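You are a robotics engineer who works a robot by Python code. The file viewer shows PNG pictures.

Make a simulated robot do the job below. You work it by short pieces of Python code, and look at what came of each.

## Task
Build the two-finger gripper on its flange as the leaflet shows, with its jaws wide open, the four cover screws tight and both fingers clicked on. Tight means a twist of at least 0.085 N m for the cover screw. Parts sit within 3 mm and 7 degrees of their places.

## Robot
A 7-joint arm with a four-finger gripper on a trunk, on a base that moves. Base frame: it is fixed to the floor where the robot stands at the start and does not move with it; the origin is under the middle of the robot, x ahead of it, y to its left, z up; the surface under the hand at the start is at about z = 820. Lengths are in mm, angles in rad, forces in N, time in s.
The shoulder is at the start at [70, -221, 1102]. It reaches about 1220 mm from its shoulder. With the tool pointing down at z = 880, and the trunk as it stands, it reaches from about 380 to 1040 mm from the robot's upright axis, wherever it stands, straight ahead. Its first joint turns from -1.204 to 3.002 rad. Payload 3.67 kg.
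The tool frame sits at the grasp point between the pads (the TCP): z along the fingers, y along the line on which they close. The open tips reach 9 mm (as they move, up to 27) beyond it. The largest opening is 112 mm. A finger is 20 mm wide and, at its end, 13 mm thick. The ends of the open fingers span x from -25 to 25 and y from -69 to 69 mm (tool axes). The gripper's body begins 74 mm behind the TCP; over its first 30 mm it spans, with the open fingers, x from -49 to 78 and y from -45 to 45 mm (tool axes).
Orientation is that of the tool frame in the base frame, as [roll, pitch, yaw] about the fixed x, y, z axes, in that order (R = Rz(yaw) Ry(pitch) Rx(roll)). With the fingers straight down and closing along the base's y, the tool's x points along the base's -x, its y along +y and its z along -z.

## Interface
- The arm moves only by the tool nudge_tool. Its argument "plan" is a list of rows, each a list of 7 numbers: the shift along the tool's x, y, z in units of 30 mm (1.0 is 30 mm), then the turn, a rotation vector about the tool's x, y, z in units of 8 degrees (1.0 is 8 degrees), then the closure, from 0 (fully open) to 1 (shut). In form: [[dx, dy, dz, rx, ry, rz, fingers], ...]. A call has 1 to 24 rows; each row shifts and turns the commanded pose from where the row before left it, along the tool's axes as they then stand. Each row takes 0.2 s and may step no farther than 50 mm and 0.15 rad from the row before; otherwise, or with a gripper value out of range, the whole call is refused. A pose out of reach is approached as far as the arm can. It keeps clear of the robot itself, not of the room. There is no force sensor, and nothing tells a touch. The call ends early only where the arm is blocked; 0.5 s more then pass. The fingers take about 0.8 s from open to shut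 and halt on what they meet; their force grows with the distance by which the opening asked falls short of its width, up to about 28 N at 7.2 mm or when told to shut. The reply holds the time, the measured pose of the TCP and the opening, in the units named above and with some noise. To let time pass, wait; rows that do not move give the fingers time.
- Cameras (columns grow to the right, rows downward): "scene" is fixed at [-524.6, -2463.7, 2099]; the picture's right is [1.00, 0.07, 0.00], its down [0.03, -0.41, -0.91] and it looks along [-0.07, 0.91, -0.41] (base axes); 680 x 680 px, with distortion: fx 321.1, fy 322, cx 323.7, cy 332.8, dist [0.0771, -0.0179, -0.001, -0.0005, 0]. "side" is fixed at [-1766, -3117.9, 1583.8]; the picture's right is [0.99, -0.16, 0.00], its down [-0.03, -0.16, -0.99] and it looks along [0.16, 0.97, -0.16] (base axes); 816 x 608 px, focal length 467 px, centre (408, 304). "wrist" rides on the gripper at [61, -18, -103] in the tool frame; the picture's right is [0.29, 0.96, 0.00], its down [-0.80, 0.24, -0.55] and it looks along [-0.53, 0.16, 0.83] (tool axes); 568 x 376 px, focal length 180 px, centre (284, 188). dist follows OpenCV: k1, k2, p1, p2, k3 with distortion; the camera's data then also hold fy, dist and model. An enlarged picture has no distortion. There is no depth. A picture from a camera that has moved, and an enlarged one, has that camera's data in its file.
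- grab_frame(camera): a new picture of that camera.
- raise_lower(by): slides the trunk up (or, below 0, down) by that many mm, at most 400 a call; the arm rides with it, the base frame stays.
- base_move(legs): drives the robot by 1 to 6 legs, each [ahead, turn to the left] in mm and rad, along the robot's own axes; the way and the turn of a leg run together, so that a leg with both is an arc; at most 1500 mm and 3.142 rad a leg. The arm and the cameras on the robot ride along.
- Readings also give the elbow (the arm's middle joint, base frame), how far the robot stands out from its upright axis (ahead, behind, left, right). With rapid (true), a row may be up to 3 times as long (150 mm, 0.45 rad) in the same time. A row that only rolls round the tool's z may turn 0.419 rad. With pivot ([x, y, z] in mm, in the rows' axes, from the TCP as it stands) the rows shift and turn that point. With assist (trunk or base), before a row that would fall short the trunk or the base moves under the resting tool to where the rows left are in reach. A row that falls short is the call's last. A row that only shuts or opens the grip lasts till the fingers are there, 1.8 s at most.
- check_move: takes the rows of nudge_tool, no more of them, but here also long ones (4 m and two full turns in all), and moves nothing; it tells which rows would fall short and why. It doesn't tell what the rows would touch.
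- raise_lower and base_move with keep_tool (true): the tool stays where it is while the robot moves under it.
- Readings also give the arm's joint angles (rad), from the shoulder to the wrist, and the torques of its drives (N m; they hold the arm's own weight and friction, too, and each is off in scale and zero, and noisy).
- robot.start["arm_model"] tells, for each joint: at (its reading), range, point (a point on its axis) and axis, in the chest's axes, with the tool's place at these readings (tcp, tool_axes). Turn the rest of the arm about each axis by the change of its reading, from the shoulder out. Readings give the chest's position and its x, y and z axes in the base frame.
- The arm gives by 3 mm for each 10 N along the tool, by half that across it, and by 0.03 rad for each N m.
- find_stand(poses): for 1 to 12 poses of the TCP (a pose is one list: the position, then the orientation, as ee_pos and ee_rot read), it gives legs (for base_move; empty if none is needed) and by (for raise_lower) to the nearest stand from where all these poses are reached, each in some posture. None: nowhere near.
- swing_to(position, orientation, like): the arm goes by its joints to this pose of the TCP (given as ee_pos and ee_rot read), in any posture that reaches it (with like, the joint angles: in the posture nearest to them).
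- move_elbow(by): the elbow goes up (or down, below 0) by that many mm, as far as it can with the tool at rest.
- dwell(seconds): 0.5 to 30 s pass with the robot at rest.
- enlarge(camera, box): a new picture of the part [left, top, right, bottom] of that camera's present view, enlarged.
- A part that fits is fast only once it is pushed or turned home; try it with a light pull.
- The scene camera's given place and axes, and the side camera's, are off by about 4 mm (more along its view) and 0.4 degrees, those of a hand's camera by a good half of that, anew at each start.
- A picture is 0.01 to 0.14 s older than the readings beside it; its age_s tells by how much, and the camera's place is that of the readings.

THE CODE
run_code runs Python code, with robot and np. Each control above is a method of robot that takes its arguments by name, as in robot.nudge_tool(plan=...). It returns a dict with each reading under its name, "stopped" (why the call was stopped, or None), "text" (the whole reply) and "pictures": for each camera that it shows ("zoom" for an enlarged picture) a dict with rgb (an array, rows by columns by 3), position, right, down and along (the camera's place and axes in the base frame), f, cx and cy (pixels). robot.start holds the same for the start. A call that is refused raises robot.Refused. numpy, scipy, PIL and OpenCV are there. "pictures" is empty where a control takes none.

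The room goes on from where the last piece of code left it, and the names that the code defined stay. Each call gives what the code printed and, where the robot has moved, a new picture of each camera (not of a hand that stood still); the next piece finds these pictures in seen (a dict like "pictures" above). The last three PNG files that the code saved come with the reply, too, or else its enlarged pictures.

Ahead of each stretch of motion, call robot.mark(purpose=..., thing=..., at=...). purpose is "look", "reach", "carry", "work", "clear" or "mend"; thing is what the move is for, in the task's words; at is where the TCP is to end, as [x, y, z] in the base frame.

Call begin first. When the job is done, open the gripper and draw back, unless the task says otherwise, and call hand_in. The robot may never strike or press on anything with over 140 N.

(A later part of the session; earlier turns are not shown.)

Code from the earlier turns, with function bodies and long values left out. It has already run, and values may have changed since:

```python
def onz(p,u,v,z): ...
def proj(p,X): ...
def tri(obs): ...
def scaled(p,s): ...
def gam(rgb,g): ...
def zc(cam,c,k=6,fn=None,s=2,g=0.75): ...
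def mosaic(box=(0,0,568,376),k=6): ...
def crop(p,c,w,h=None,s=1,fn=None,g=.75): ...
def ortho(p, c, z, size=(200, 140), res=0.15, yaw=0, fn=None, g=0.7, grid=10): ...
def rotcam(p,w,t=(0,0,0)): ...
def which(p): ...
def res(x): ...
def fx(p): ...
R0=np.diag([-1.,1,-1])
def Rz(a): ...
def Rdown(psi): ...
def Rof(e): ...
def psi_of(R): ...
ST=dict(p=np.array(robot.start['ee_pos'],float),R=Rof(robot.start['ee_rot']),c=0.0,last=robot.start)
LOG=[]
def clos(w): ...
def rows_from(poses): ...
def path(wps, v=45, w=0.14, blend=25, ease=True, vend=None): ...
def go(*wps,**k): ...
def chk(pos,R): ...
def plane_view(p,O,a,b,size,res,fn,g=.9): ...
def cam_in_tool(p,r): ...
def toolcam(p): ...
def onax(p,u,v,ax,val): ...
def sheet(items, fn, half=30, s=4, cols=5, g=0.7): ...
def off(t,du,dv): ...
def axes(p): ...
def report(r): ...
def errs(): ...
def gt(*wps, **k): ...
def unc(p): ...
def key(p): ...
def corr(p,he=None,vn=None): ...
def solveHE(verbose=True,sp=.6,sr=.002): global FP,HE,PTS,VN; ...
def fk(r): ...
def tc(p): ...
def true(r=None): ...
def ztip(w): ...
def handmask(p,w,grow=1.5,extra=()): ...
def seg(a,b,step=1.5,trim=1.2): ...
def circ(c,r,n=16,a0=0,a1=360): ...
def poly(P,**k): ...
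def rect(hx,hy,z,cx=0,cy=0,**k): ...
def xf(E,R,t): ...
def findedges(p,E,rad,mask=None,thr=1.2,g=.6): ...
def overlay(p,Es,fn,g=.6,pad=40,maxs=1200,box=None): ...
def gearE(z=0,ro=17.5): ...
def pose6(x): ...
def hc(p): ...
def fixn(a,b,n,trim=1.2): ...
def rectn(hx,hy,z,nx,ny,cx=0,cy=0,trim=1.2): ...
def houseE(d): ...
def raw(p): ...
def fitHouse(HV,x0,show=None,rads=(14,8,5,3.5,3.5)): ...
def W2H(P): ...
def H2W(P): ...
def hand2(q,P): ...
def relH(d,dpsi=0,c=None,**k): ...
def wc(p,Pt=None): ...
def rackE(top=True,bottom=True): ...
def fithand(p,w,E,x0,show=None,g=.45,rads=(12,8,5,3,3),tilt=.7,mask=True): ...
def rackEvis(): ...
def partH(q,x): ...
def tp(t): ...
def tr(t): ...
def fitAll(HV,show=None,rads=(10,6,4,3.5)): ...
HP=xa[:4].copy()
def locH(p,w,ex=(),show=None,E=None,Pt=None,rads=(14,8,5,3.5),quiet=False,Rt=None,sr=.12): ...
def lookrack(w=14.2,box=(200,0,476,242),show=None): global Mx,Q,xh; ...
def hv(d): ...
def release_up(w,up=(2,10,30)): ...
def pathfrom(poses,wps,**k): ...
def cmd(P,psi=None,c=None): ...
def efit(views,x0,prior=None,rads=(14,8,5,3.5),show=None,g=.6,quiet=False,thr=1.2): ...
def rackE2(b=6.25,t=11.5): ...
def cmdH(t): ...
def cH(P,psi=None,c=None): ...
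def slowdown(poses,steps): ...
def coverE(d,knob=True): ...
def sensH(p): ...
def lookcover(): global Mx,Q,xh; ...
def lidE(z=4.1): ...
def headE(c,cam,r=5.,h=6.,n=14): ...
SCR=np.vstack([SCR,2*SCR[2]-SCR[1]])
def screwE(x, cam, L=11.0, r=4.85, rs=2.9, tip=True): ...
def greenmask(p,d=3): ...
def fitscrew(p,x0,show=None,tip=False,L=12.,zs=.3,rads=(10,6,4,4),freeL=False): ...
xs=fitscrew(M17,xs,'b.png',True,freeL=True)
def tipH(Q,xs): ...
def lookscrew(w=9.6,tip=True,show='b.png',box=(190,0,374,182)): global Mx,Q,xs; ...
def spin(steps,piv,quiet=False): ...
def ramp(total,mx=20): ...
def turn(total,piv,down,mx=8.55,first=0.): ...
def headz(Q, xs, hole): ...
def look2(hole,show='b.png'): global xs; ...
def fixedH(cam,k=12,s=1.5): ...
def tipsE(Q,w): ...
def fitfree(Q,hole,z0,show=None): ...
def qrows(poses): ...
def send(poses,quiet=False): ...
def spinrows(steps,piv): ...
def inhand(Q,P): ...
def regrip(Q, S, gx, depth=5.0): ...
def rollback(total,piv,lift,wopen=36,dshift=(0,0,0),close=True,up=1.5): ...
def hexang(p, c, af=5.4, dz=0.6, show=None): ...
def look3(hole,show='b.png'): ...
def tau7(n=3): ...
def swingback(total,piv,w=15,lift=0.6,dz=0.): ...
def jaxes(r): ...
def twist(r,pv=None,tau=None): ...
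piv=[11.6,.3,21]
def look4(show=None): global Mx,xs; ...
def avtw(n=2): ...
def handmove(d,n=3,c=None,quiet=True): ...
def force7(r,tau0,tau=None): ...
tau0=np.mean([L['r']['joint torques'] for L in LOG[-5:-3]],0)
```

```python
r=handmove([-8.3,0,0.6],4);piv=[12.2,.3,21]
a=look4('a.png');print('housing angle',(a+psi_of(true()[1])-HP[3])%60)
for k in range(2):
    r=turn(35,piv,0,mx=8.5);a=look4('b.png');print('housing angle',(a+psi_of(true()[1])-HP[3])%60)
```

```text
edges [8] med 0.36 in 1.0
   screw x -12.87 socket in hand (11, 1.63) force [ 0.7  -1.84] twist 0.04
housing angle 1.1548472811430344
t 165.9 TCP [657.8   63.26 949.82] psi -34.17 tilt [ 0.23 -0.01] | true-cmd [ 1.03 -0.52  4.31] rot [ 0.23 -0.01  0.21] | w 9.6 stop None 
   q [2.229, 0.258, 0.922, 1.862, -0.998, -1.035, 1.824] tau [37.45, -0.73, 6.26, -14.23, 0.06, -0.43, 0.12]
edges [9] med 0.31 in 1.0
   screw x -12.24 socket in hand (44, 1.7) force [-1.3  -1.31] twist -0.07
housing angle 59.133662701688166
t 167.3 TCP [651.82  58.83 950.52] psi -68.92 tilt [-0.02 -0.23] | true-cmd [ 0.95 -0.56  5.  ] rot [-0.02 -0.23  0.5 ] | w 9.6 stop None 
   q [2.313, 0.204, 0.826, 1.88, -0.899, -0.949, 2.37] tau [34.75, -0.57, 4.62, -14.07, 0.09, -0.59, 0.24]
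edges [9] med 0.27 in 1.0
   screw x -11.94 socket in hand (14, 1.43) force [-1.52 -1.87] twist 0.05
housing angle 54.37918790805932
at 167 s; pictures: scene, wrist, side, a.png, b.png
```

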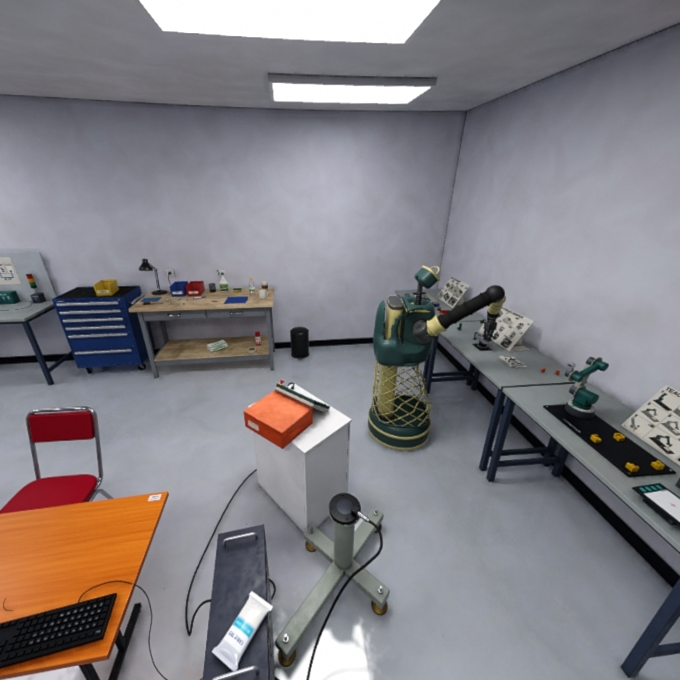

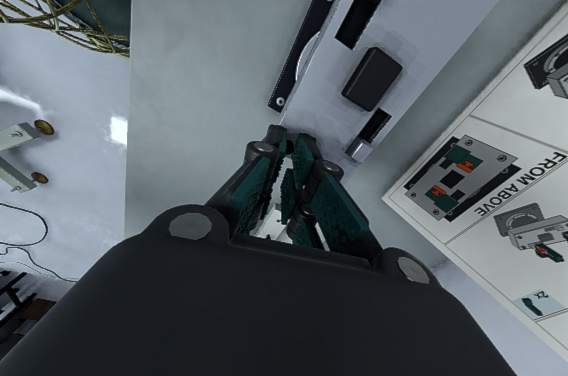

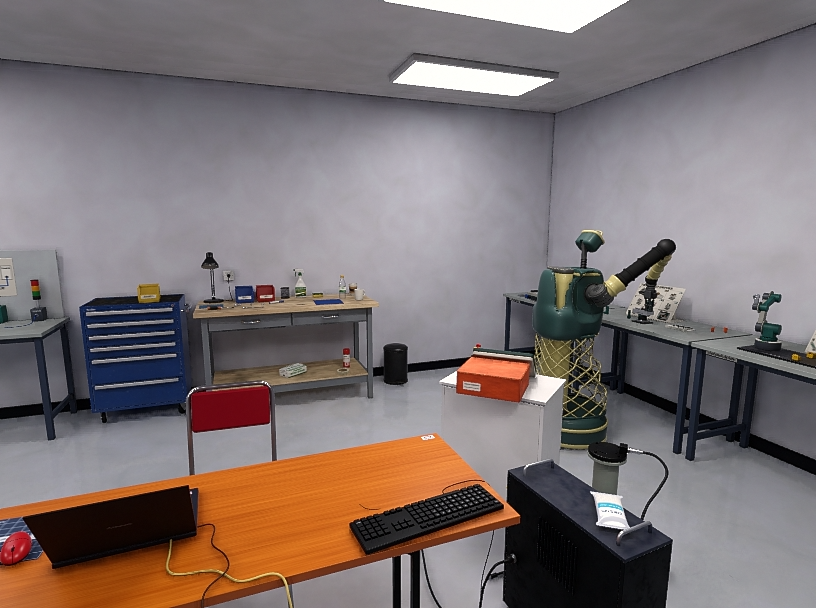

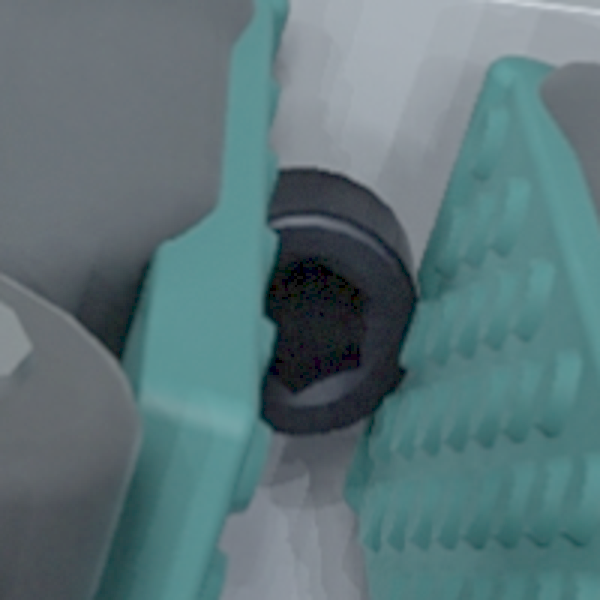

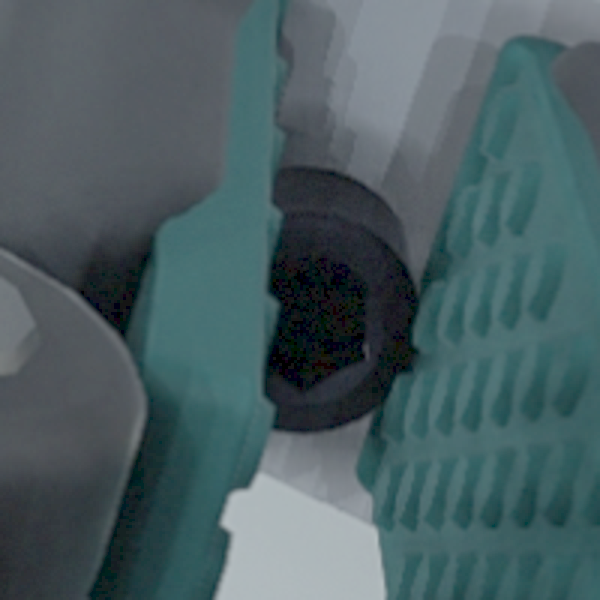

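```python
def sample(n):
    Rr=[ST['last']]+[robot.dwell(seconds=.5) for i in range(n-1)]
    T=np.array([x['joint torques'] for x in Rr]);q=np.array([x['joint angles'] for x in Rr])
    print('   tau7',T[:,6],'mean %.3f'%T[:,6].mean(),'tau56',T[:,4:6].mean(0),'q7 %.4f'%q[:,6].mean());return T.mean(0)
st=[(0,0,clos(15))]+[(-a,0,clos(15)) for a in ramp(30,8.5)]
r=spin(st,piv)
tf=sample(6)
r=spin([(0,0,1.0)]+[(a,0,1.0) for a in(4,4,3,2,1,.5)],piv);a=look4('a.png');print('housing angle',(a+psi_of(true()[1])-HP[3])%60)
t1=sample(6);print(twist(r,piv,t1-tf+[0,0,0,0,-.06,-.02,.21]))
r=spin([(a,0,1.0) for a in(2,3,2,1,.5)],piv);a=look4('b.png');print('housing angle',(a+psi_of(true()[1])-HP[3])%60)
t2=sample(6);print(twist(r,piv,t2-tf+[0,0,0,0,-.06,-.02,.21]))
```

```text
t 169.2 TCP [657.89  62.43 949.82] psi -39.25 tilt [-0.01 -0.01] | true-cmd [ 1.79 -0.51  4.31] rot [-0.01 -0.01  0.17] | w 14.6 stop None 
   q [2.244, 0.25, 0.906, 1.862, -0.981, -1.025, 1.901] tau [37.38, -1.03, 7.03, -15.38, 0.16, 0.34, 0.2]
   tau7 [0.2  0.19 0.2  0.22 0.17 0.27] mean 0.208 tau56 [0.02 0.22] q7 1.9010
t 173.9 TCP [654.98  60.62 949.02] psi -53.37 tilt [0.16 0.24] | true-cmd [ 1.16 -0.27  3.5 ] rot [0.17 0.24 0.53] | w 8.6 stop None 
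   q [2.274, 0.229, 0.867, 1.869, -0.937, -0.988, 2.121] tau [37.9, -0.14, 6.23, -15.85, 0.12, 0.12, 0.28]
edges [8] med 0.09 in 1.0
   screw x -11.60 socket in hand (59, 1.5) force [-0.43  0.78] twist 0.07
housing angle 54.929846856513784
   tau7 [0.28 0.28 0.27 0.21 0.18 0.35] mean 0.262 tau56 [-0.01 -0.01] q7 2.1222
[-0.06 -0.98  0.06]
t 177.7 TCP [653.86  59.22 949.72] psi -61.69 tilt [-0.02  0.11] | true-cmd [ 1.6  -0.75  4.2 ] rot [-0.01  0.11  0.7 ] | w 9.1 stop None 
   q [2.295, 0.216, 0.845, 1.873, -0.915, -0.97, 2.251] tau [37.85, -0.41, 5.63, -16.28, -0.02, 0.0, 0.35]
edges [8] med 0.17 in 1.0
   screw x -11.63 socket in hand (1, 1.34) force [ 0.21 -0.  ] twist 0.14
housing angle 48.61522183939961
   tau7 [0.35 0.3  0.31 0.31 0.31 0.27] mean 0.308 tau56 [-0.09 -0.03] q7 2.2527
[ 0.39 -1.28  0.1 ]
at 180 s; pictures: scene, wrist, side, a.png, b.png
```

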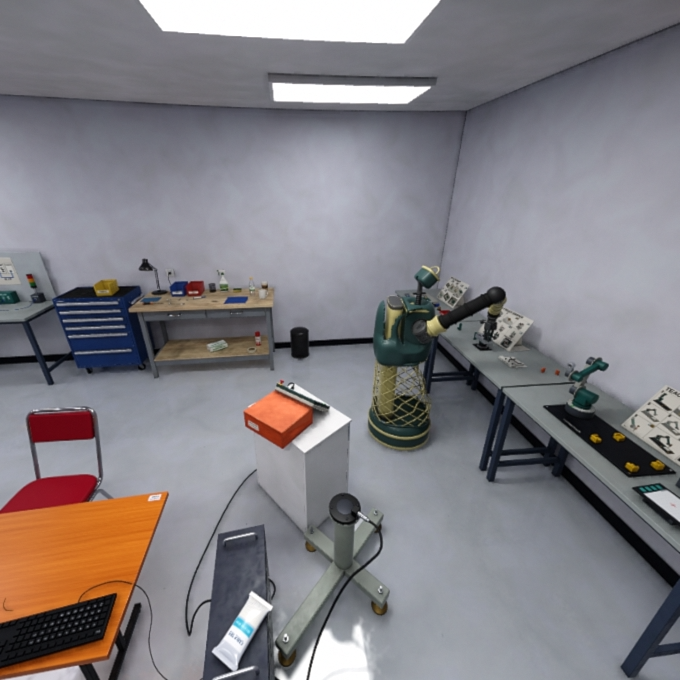

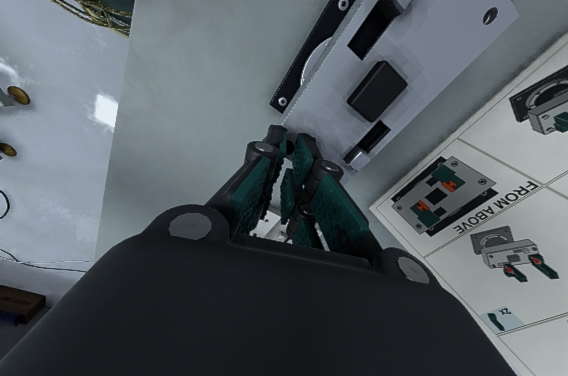

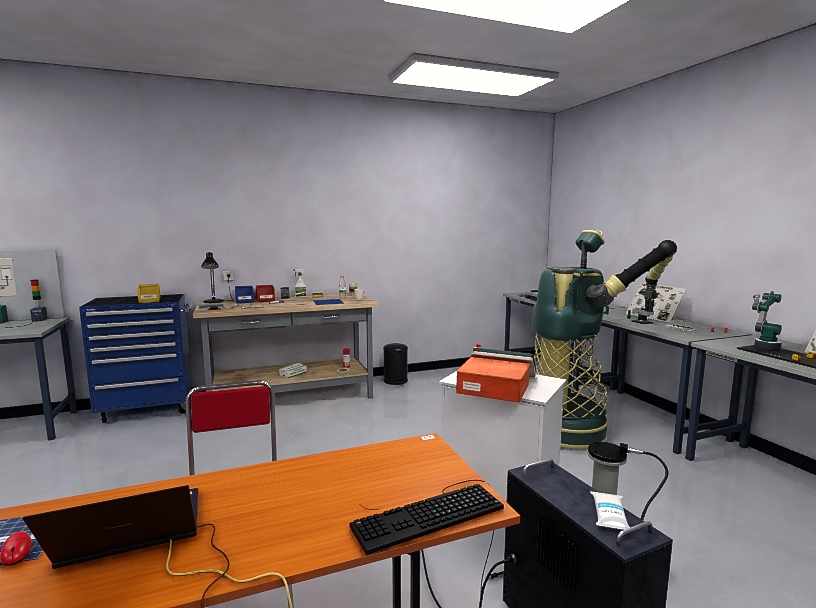

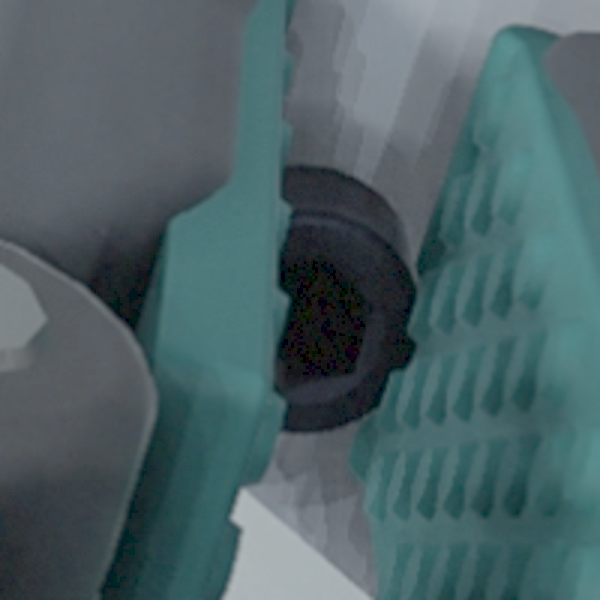

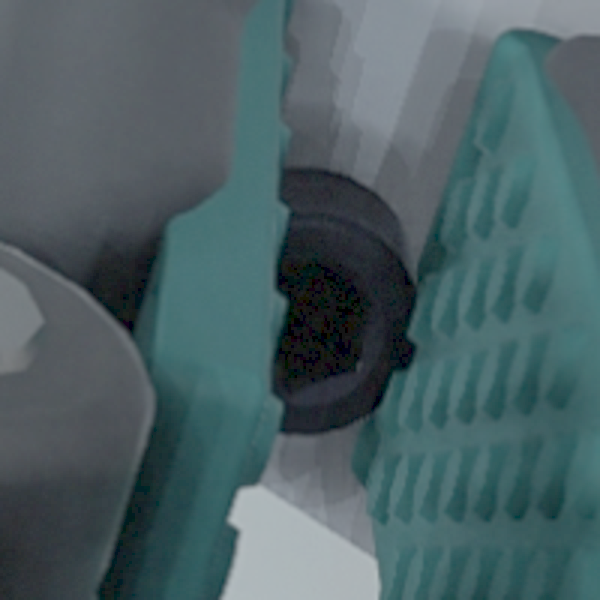

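```python
st=[(0,0,clos(15))]+[(-a,0,clos(15)) for a in ramp(60,8.5)]
r=spin(st,piv)
Mx=mosaic((270,50,454,232));Q=locH(Mx,15,[],None,E=lidE())
dz=Q['Pt'][2]-30.8;print('down',dz)
r=spin([(0,dz/2,clos(15)),(0,dz/2,clos(15)),(0,0,1.0)],piv);a=look4('a.png');print('housing angle',(a+psi_of(true()[1])-HP[3])%60)
r=spin([(a,0,1.0) for a in(5,8,8,6,3,1,.5)],piv);a=look4('b.png');print('housing angle',(a+psi_of(true()[1])-HP[3])%60)
t1=sample(6);print(twist(r,piv,t1))
```

```text
t 182.9 TCP [660.95  69.22 950.29] psi -2.11 tilt [ 0.17 -0.05] | true-cmd [ 1.91 -0.9   4.78] rot [ 0.17 -0.05  0.27] | w 14.7 stop None 
   q [2.161, 0.291, 1.009, 1.847, -1.072, -1.11, 1.311] tau [38.13, -2.49, 8.01, -13.39, 0.33, 0.3, 0.16]
edges [148] med 0.28 in 0.92
corr [-0.4   0.01 -1.02 -0.14  0.08  0.06] hand in housing [-12.2  -64.64  31.94] psi -12.76 tilt [0.02 0.  ]
down 1.1397765757542224
t 183.7 TCP [660.8   69.95 949.53] psi -1.82 tilt [ 0.27 -0.08] | true-cmd [ 1.76 -0.16  5.21] rot [ 0.27 -0.08  0.56] | w 9.4 stop None 
   q [2.161, 0.291, 1.009, 1.848, -1.073, -1.108, 1.307] tau [37.59, -3.25, 7.26, -12.18, 0.51, 0.11, 0.28]
edges [8] med 0.07 in 1.0
   screw x -11.88 socket in hand (7, 1.61) force [-2.19  1.22] twist 0.06
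housing angle 54.47540154964928
t 185.3 TCP [657.24  63.69 949.72] psi -33.11 tilt [ 0.27 -0.  ] | true-cmd [ 0.41 -0.18  5.41] rot [ 0.27 -0.01  0.79] | w 10.1 stop None 
   q [2.227, 0.26, 0.927, 1.861, -1.0, -1.038, 1.806] tau [36.65, -0.79, 5.86, -14.06, -0.27, -0.1, 0.14]
edges [9] med 0.06 in 1.0
   screw x -11.51 socket in hand (37, 1.49) force [ 0.67 -0.58] twist -0.07
housing angle 53.18655253389971
   tau7 [0.14 0.3  0.1  0.17 0.03 0.09] mean 0.138 tau56 [ 0.01 -0.27] q7 1.8103
[-0.79 -0.79 -0.06]
at 188 s; pictures: scene, wrist, side, a.png, b.png
```

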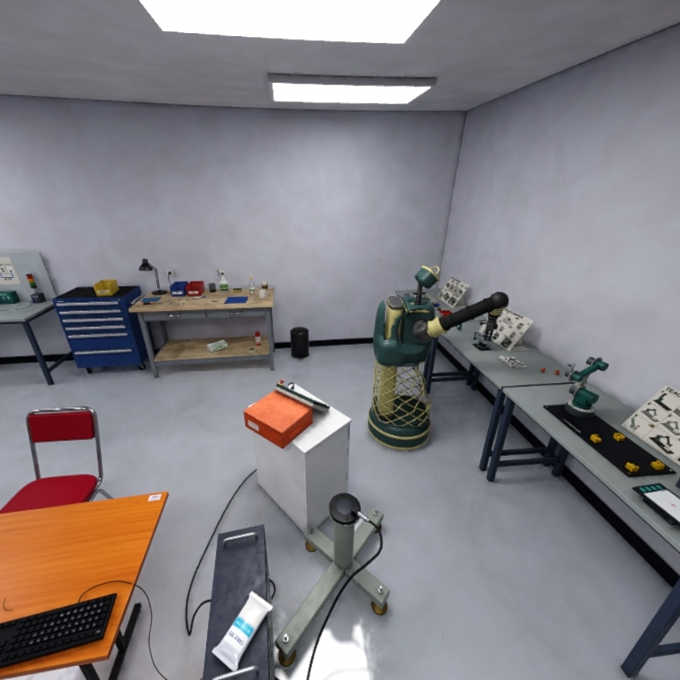

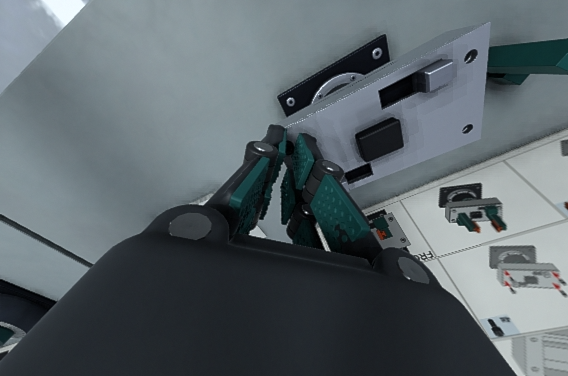

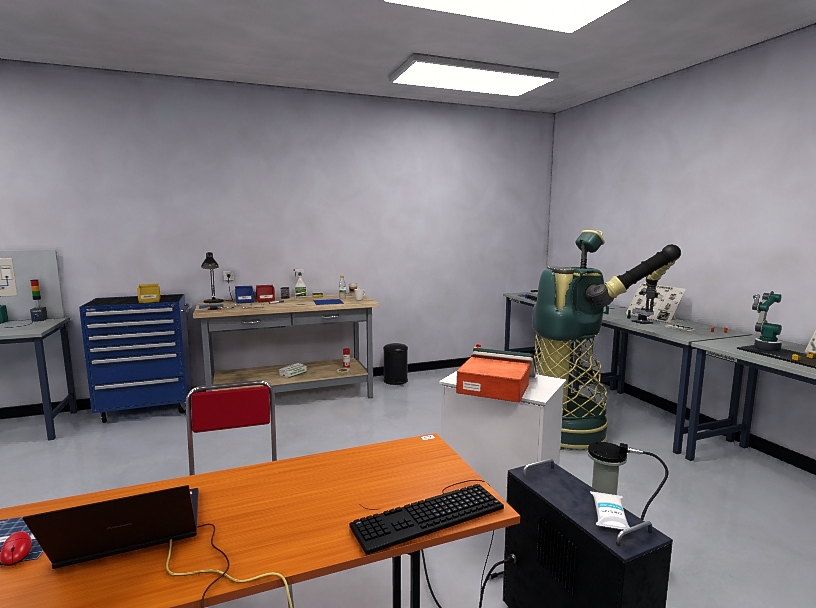

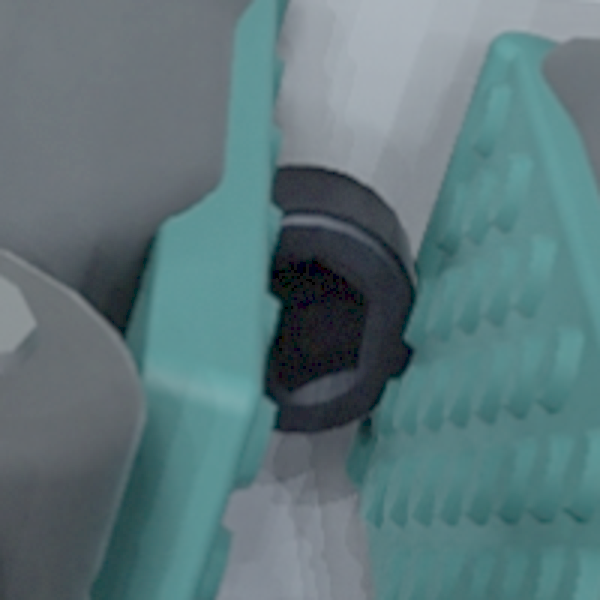

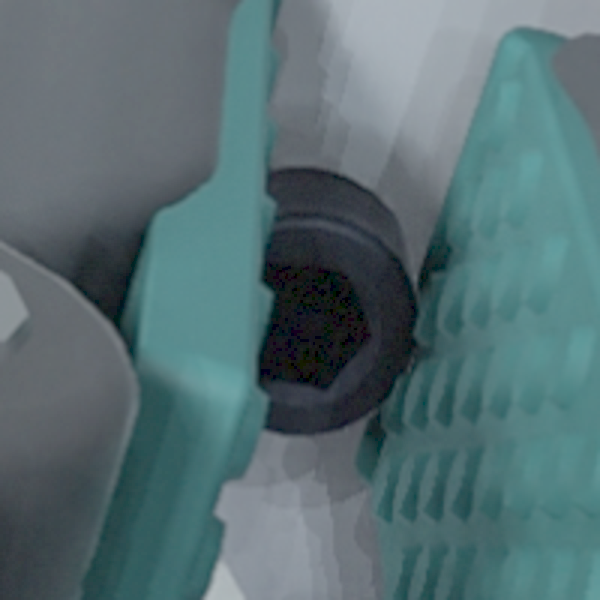

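```python
def rebase(e):
    ST['p']=ST['p']+np.array(e,float)
ST['R']=Rz(0.4)@ST['R'];rebase([1.5,-0.6,4.8])
EOFF=np.array([0.2,-0.3,-0.7]);EH=np.array([0.2,-0.3,-0.7]);ROFF=np.eye(3)
def fetch(i,gx,ps=100.7,via=None,up=(3,14,35),wopen=18):
    robot.mark(purpose='clear',thing='cover screw',at=list(true()[0]+[0,0,35]))
    p0=ST['p'].copy();Rr=ST['R']
    r=send([(p0,Rr,clos(wopen))]+[(p0+[0,0,u],Rr,clos(wopen)) for u in up],quiet=True)
    zc('wrist',(290,130),3.5,'c.png',g=.6)
    T=SCR[i]+Rz(ps)@[gx,0,0]
    robot.mark(purpose='reach',thing='cover screw',at=list(T+[0,0,21]))
    poses=path([cmd(T+[-10,25,110],ps,clos(20)),cmd(T+[0,0,70]),cmd(T+[0,0,46])],blend=25)
    return send(slowdown(poses,[4,3,2]))
def seetray(i,show='a.png'):
    global Ct
    Ct=wc(mosaic((245,95,339,157)))
    x=efit([(Ct,greenmask(Ct),lambda x:headE(x,Ct['position'],4.85,5.8,20))],SCR[i],lambda x:(x[2:]-848)/.05,rads=(18,12,8,5,4),g=.5,thr=2.,show=[show]);print('screw',x,x-SCR[i]);return x
r=fetch(1,11.5)
S=seetray(1)
```

```text
t 194.7 TCP [742.34 -93.01 884.07] psi 100.67 tilt [0.06 0.15] | true-cmd [-0.5  -0.37 -1.74] rot [ 0.06  0.15 -0.07] | w 18.6 stop None 
   q [1.915, 0.593, 1.115, 1.785, -1.333, -1.269, -0.668] tau [43.09, -5.23, 11.32, -10.11, -0.12, 0.03, 0.24]
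edges [30] med 0.3 in 0.97
screw [ 745.76 -103.38  848.  ] [0.43 0.9  0.  ]
at 195 s; pictures: scene, wrist, side, c.png, a.png
```

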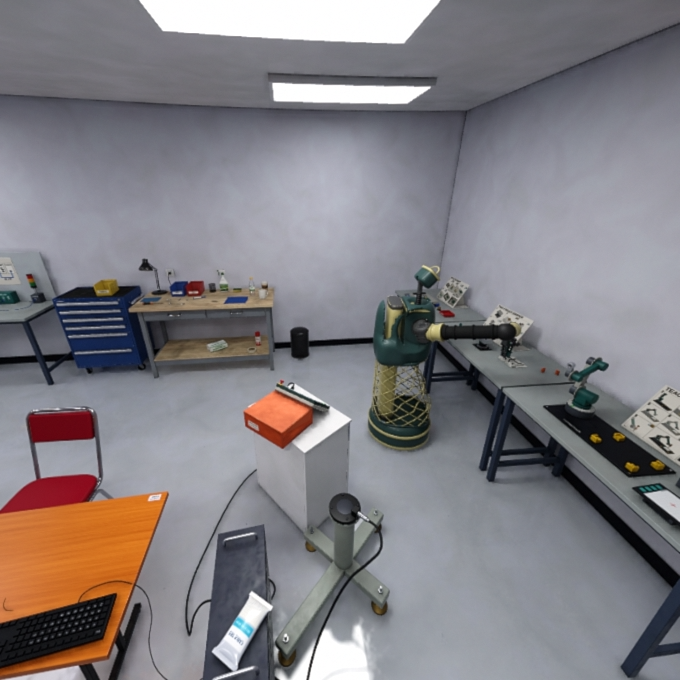

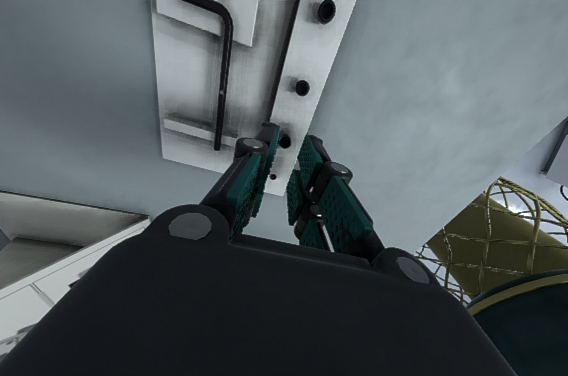

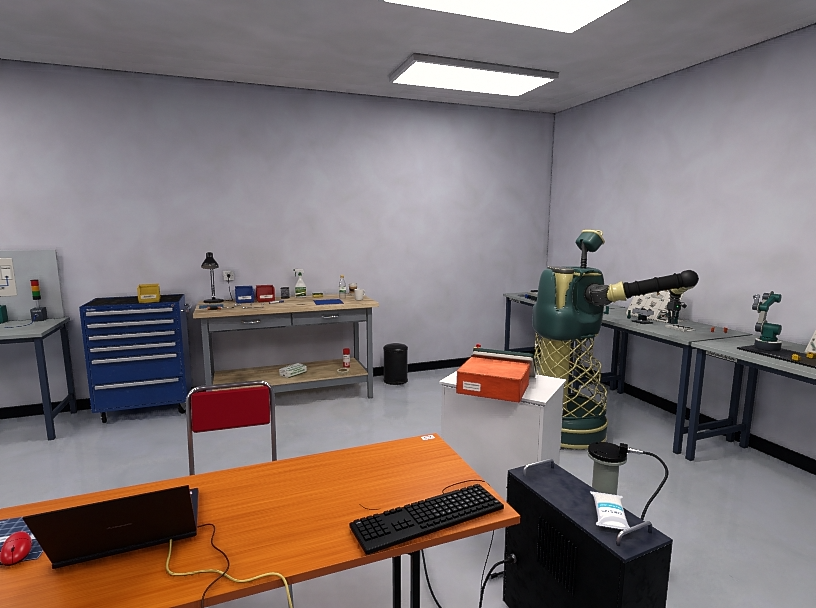

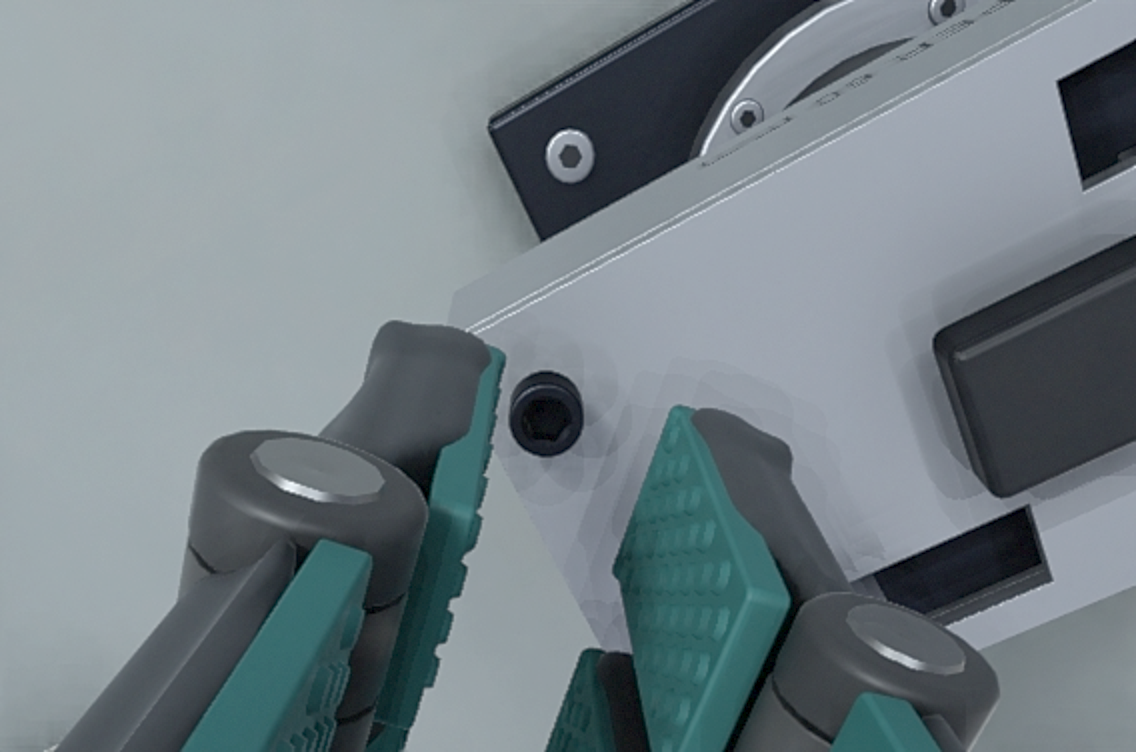

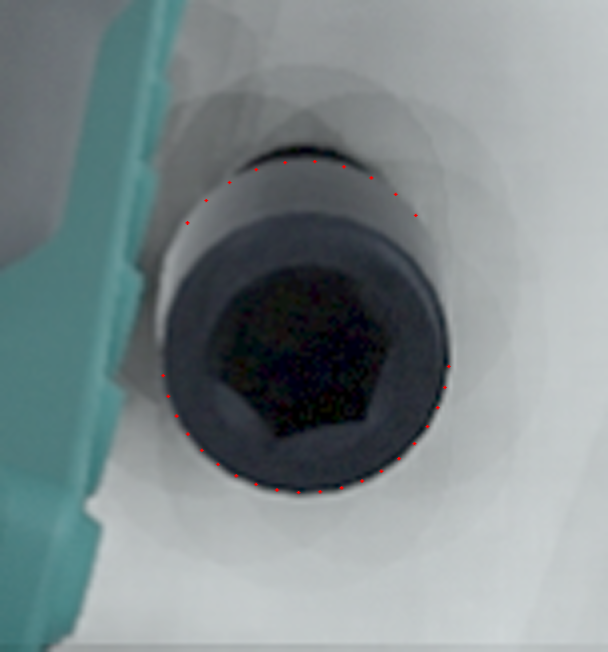

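```python
import inspect
print(S, ST['p'], ST['c'], psi_of(ST['R']))
```

```text
[ 745.76 -103.38  848.  ] [742.85 -92.64 885.82] 0.8214285714285714 100.73975513961139
at 195 s; pictures: none, as the robot has not moved
```

```python
P,Rm=true();print(P)
T=S+Rz(100.7)@[11.5,0,0]+[0,0,21.1];d=T-P;print(T,d)
robot.mark(purpose='reach',thing='cover screw',at=list(T))
p0=ST['p'].copy();Rr=ST['R']
poses=[(p0+[d[0]*a,d[1]*a,d[2]*b],Rr,clos(19)) for a,b in[(.7,.25),(1,.6),(1,.87),(1,1)]]+[(p0+d,Rr,1.0)]
r=send(poses)
xs=np.array([-11.5,.3,-21.1,0,0,12.3]);look4('a.png');print(xs)
```

```text
[742.34 -93.01 884.07]
[743.62 -92.08 869.1 ] [  1.28   0.93 -14.97]
t 196.2 TCP [745.12 -92.95 869.43] psi 100.72 tilt [0.17 0.21] | true-cmd [ 0.91 -1.17 -1.38] rot [ 0.17  0.21 -0.02] | w 9.9 stop None 
   q [1.897, 0.59, 1.11, 1.778, -1.347, -1.255, -0.667] tau [43.23, -6.22, 10.84, -9.91, -0.02, 0.06, 0.16]
edges [8] med 0.4 in 1.0
   screw x -11.27 socket in hand (0, 1.7) force [-0.06  0.4 ] twist -0.05
[-11.27   0.45 -21.05   0.02   0.01  12.3 ]
at 196 s; pictures: scene, wrist, side, a.png
```

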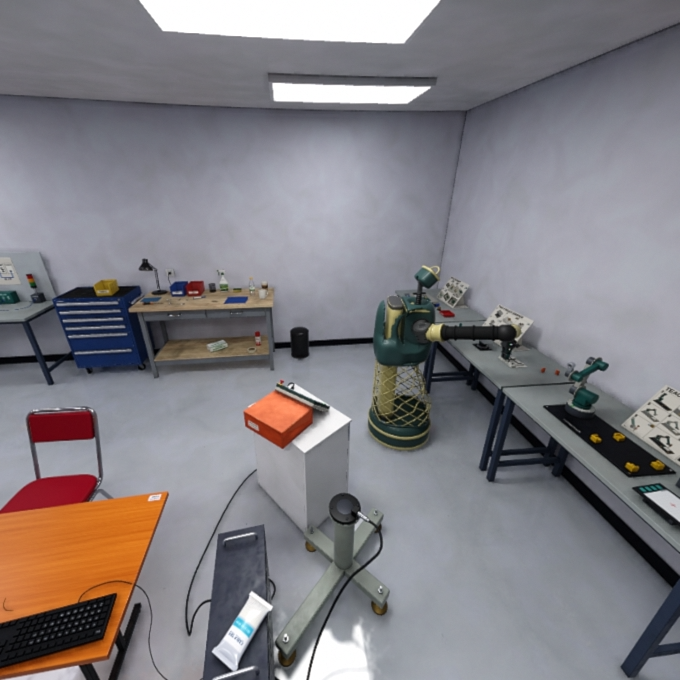

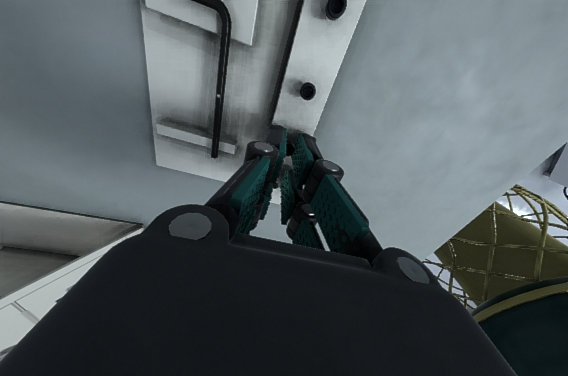

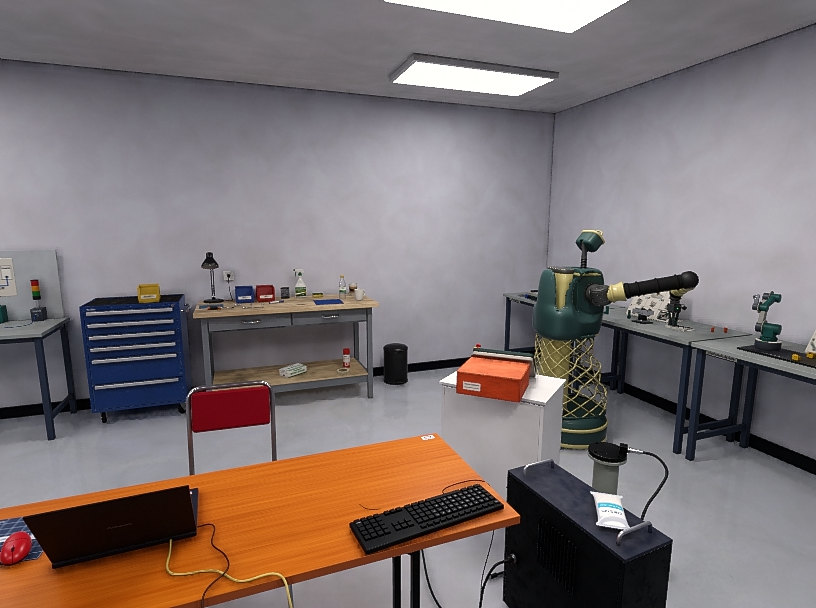

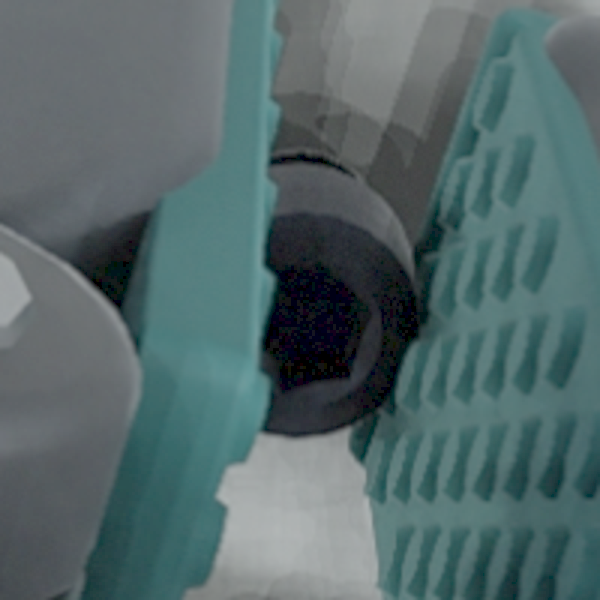

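```python
hD=np.array([24.06,61.]);hB=np.array([24.06,-61.]);hC=np.array([-24.06,61.])
TH=np.r_[hD,47.3]+Rz(90)@[11.3,-.3,0]
robot.mark(purpose='carry',thing='cover screw',at=list(H2W(TH)))
p0=ST['p'].copy();Rr=ST['R']
poses=[(p0+[0,0,u],Rr,1.0) for u in(3,10,22)]
poses=pathfrom(poses,[(p0+[-8,25,100],None,None),cH(TH+[8,-120,32],90),cH(TH+[0,0,26],90),cH(TH+[0,0,7],90)],blend=25)
poses=slowdown(poses,[3,2.5,1.5]);print(len(poses))
r=send(poses)
lookscrew()
```

```text
17
t 200.0 TCP [671.58 211.17 962.29] psi 100.77 tilt [0.13 0.2 ] | true-cmd [ 0.91  0.55 -3.02] rot [0.13 0.2  0.03] | w 9.9 stop None 
   q [1.974, 0.106, 1.255, 1.611, -1.162, -1.306, -0.374] tau [43.83, 1.95, 10.15, -13.69, -0.19, -0.06, 0.27]
edges [16] med 0.33 in 1.0
hand [25.09 73.13 45.38] psi 90.1 screw in hand [-11.2    0.38 -21.01  -0.1    0.77  12.3 ] head [24.66 61.99 24.33] tip [24.63 61.8   6.03]
at 200 s; pictures: scene, wrist, side, b.png
```

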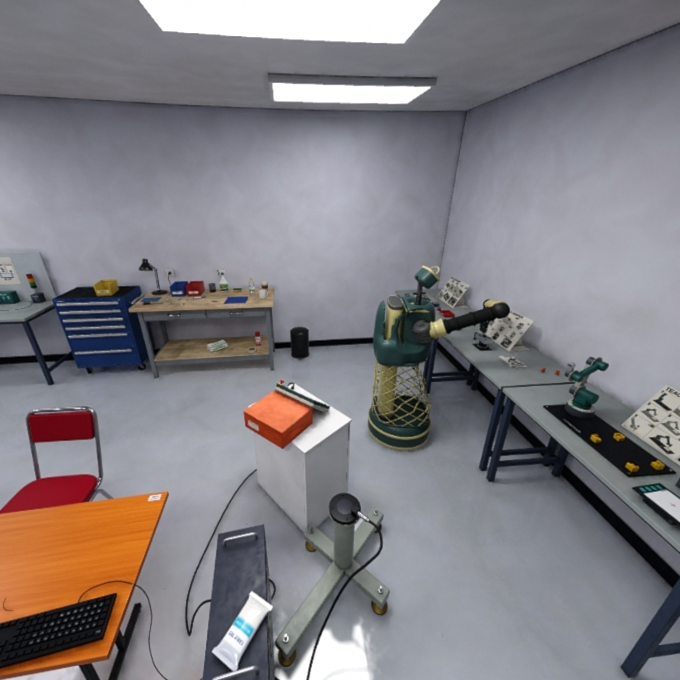

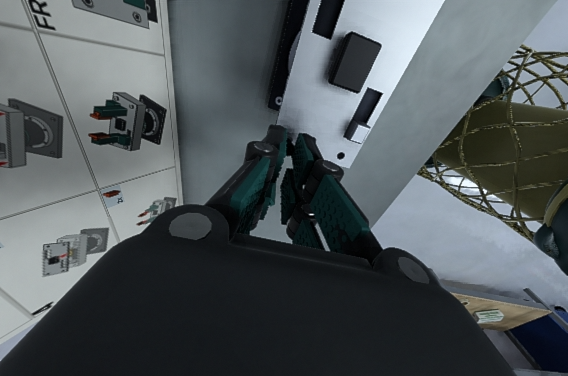

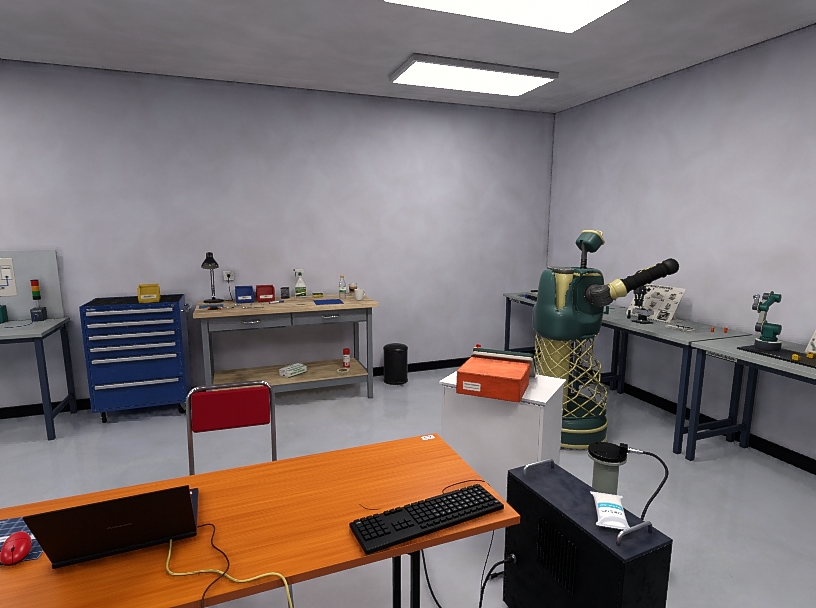

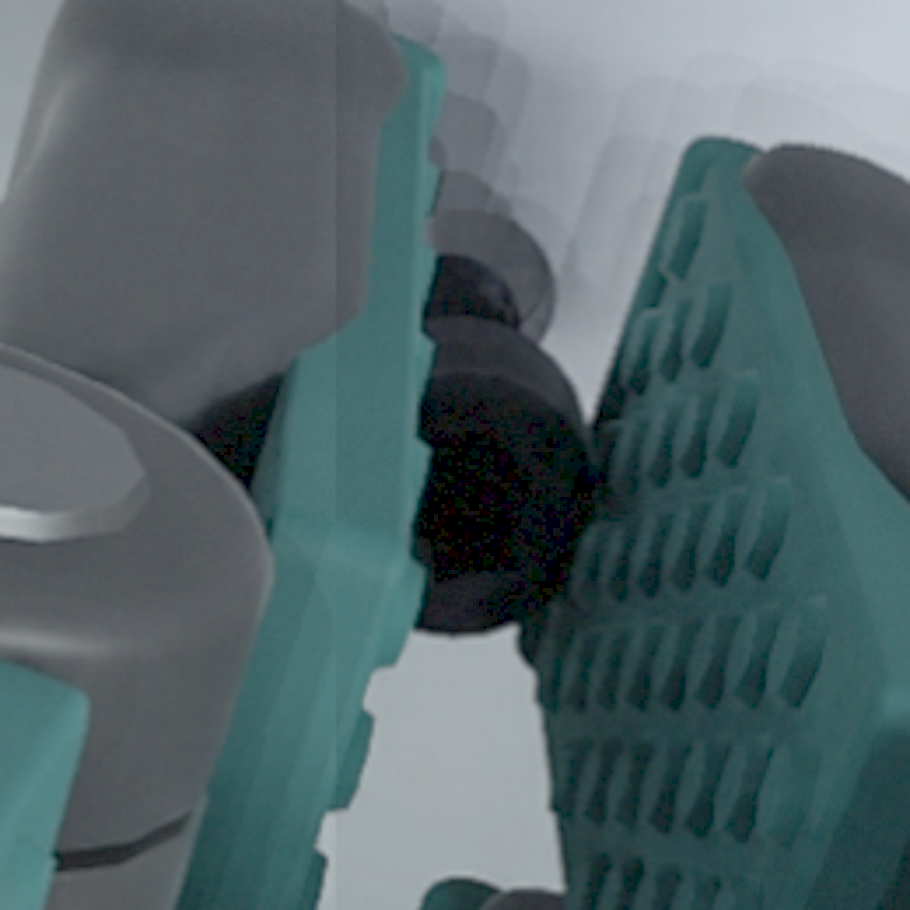

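```python
t=tipH(Q,xs);d=hv([hD[0]-t[0],hD[1]-t[1],0]);p0=ST['p'].copy();Rr=ST['R']
robot.mark(purpose='carry',thing='cover screw',at=list(H2W(np.r_[hD,35]+Rz(90)@[11.2,-.3,0])))
poses=[(p0+d,Rr,1.),(p0+d-[0,0,1.2],Rr,1.)]+[(p0+d-[0,0,z],Rr,1.) for z in(3,5.4,8,10,11)]
r=send(poses)
z=look3(hD)
```

```text
t 201.6 TCP [671.13 209.28 952.97] psi 100.80 tilt [0.25 0.06] | true-cmd [ 0.88 -0.35 -1.25] rot [0.25 0.06 0.06] | w 9.9 stop None 
   q [1.962, 0.11, 1.251, 1.621, -1.18, -1.293, -0.365] tau [42.61, 0.64, 9.48, -9.87, 0.96, -0.96, 0.17]
edges [10] med 0.21 in 0.8
hand [24.06 71.73 35.32] psi 90.1 screw in hand [-10.71   0.36 -20.98   0.     0.01  12.3 ] head [23.71 61.12 14.29] tip [23.7  61.2  -4.01]
head top by sight line 14.85 (miss 0.29) grip depth 5.63
socket angle in hand (1, 1.65) in housing 31.1
at 202 s; pictures: scene, wrist, side, b.png
```

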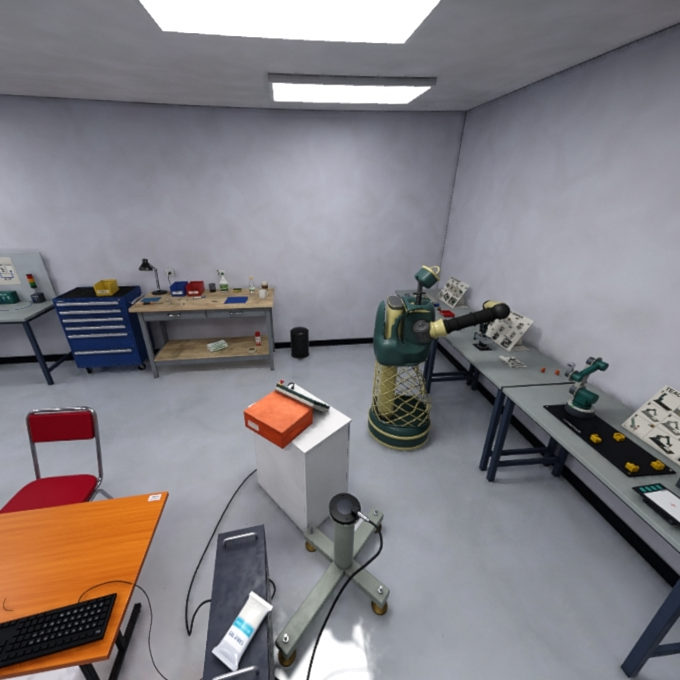

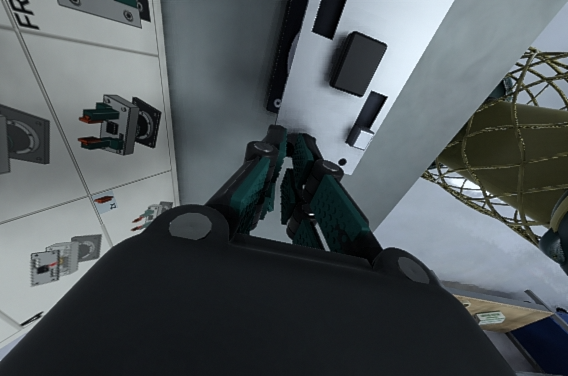

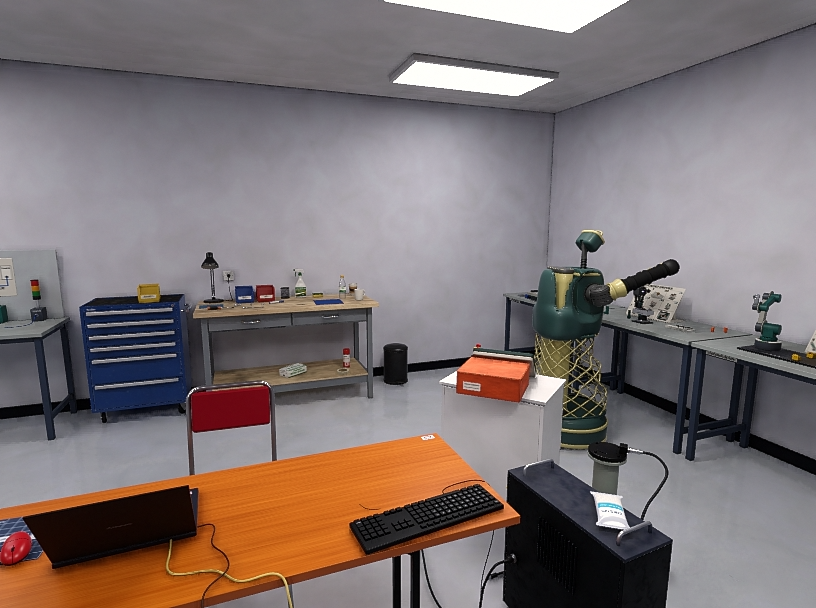

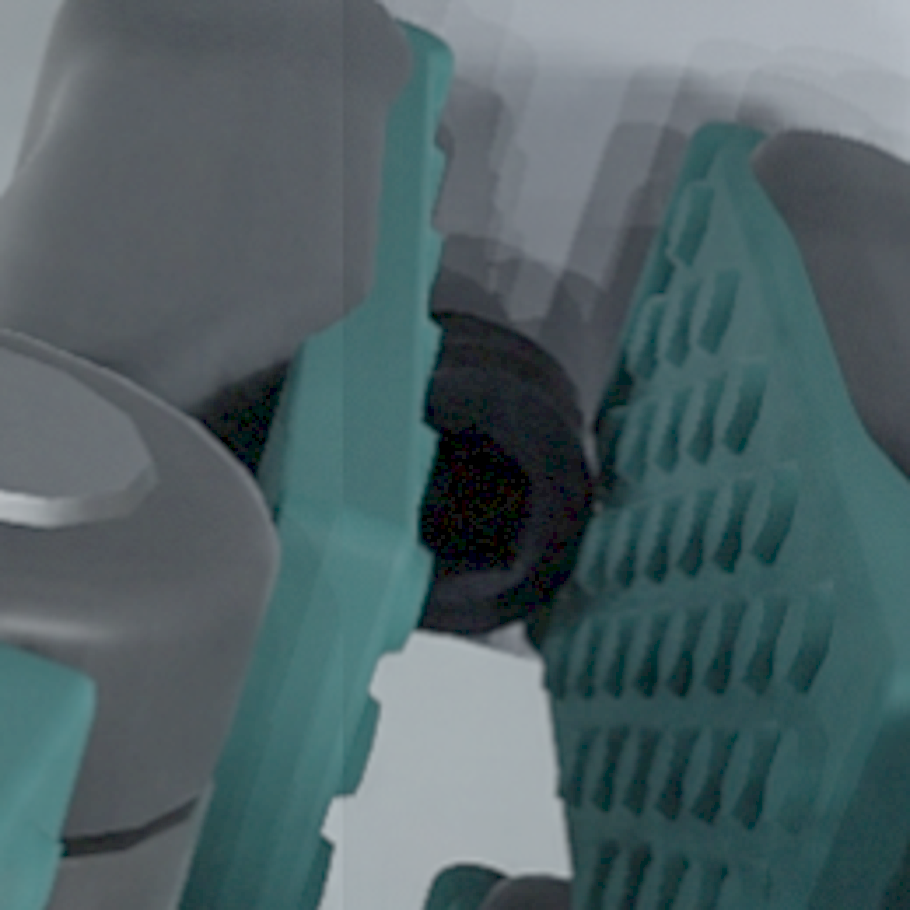

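```python
piv=[10.9,0.3,21]
robot.mark(purpose='work',thing='cover screw',at=list(H2W(np.r_[hD,34.5]+Rz(0)@[10.9,-.3,0])))
r=turn(90,piv,0.3,mx=8.5,first=0.9)
z=look3(hD)
```

```text
t 204.6 TCP [684.08 200.46 951.97] psi 10.44 tilt [-0.21 -0.15] | true-cmd [ 1.33 -0.13 -1.04] rot [-0.21 -0.15 -0.3 ] | w 9.9 stop None 
   q [2.114, 0.049, 1.052, 1.604, -0.988, -1.14, 1.094] tau [40.39, 3.09, 7.35, -13.7, 0.63, -0.63, 0.23]
edges [9] med 0.3 in 1.0
hand [34.66 60.67 34.95] psi -0.2 screw in hand [-10.63   0.37 -20.95   0.01   0.01  12.3 ] head [24.06 60.99 13.98] tip [24.07 60.93 -4.32]
head top by sight line 13.96 (miss 0.00) grip depth 5.12
socket angle in hand (0, 1.66) in housing 59.8
at 205 s; pictures: scene, wrist, side, b.png
```

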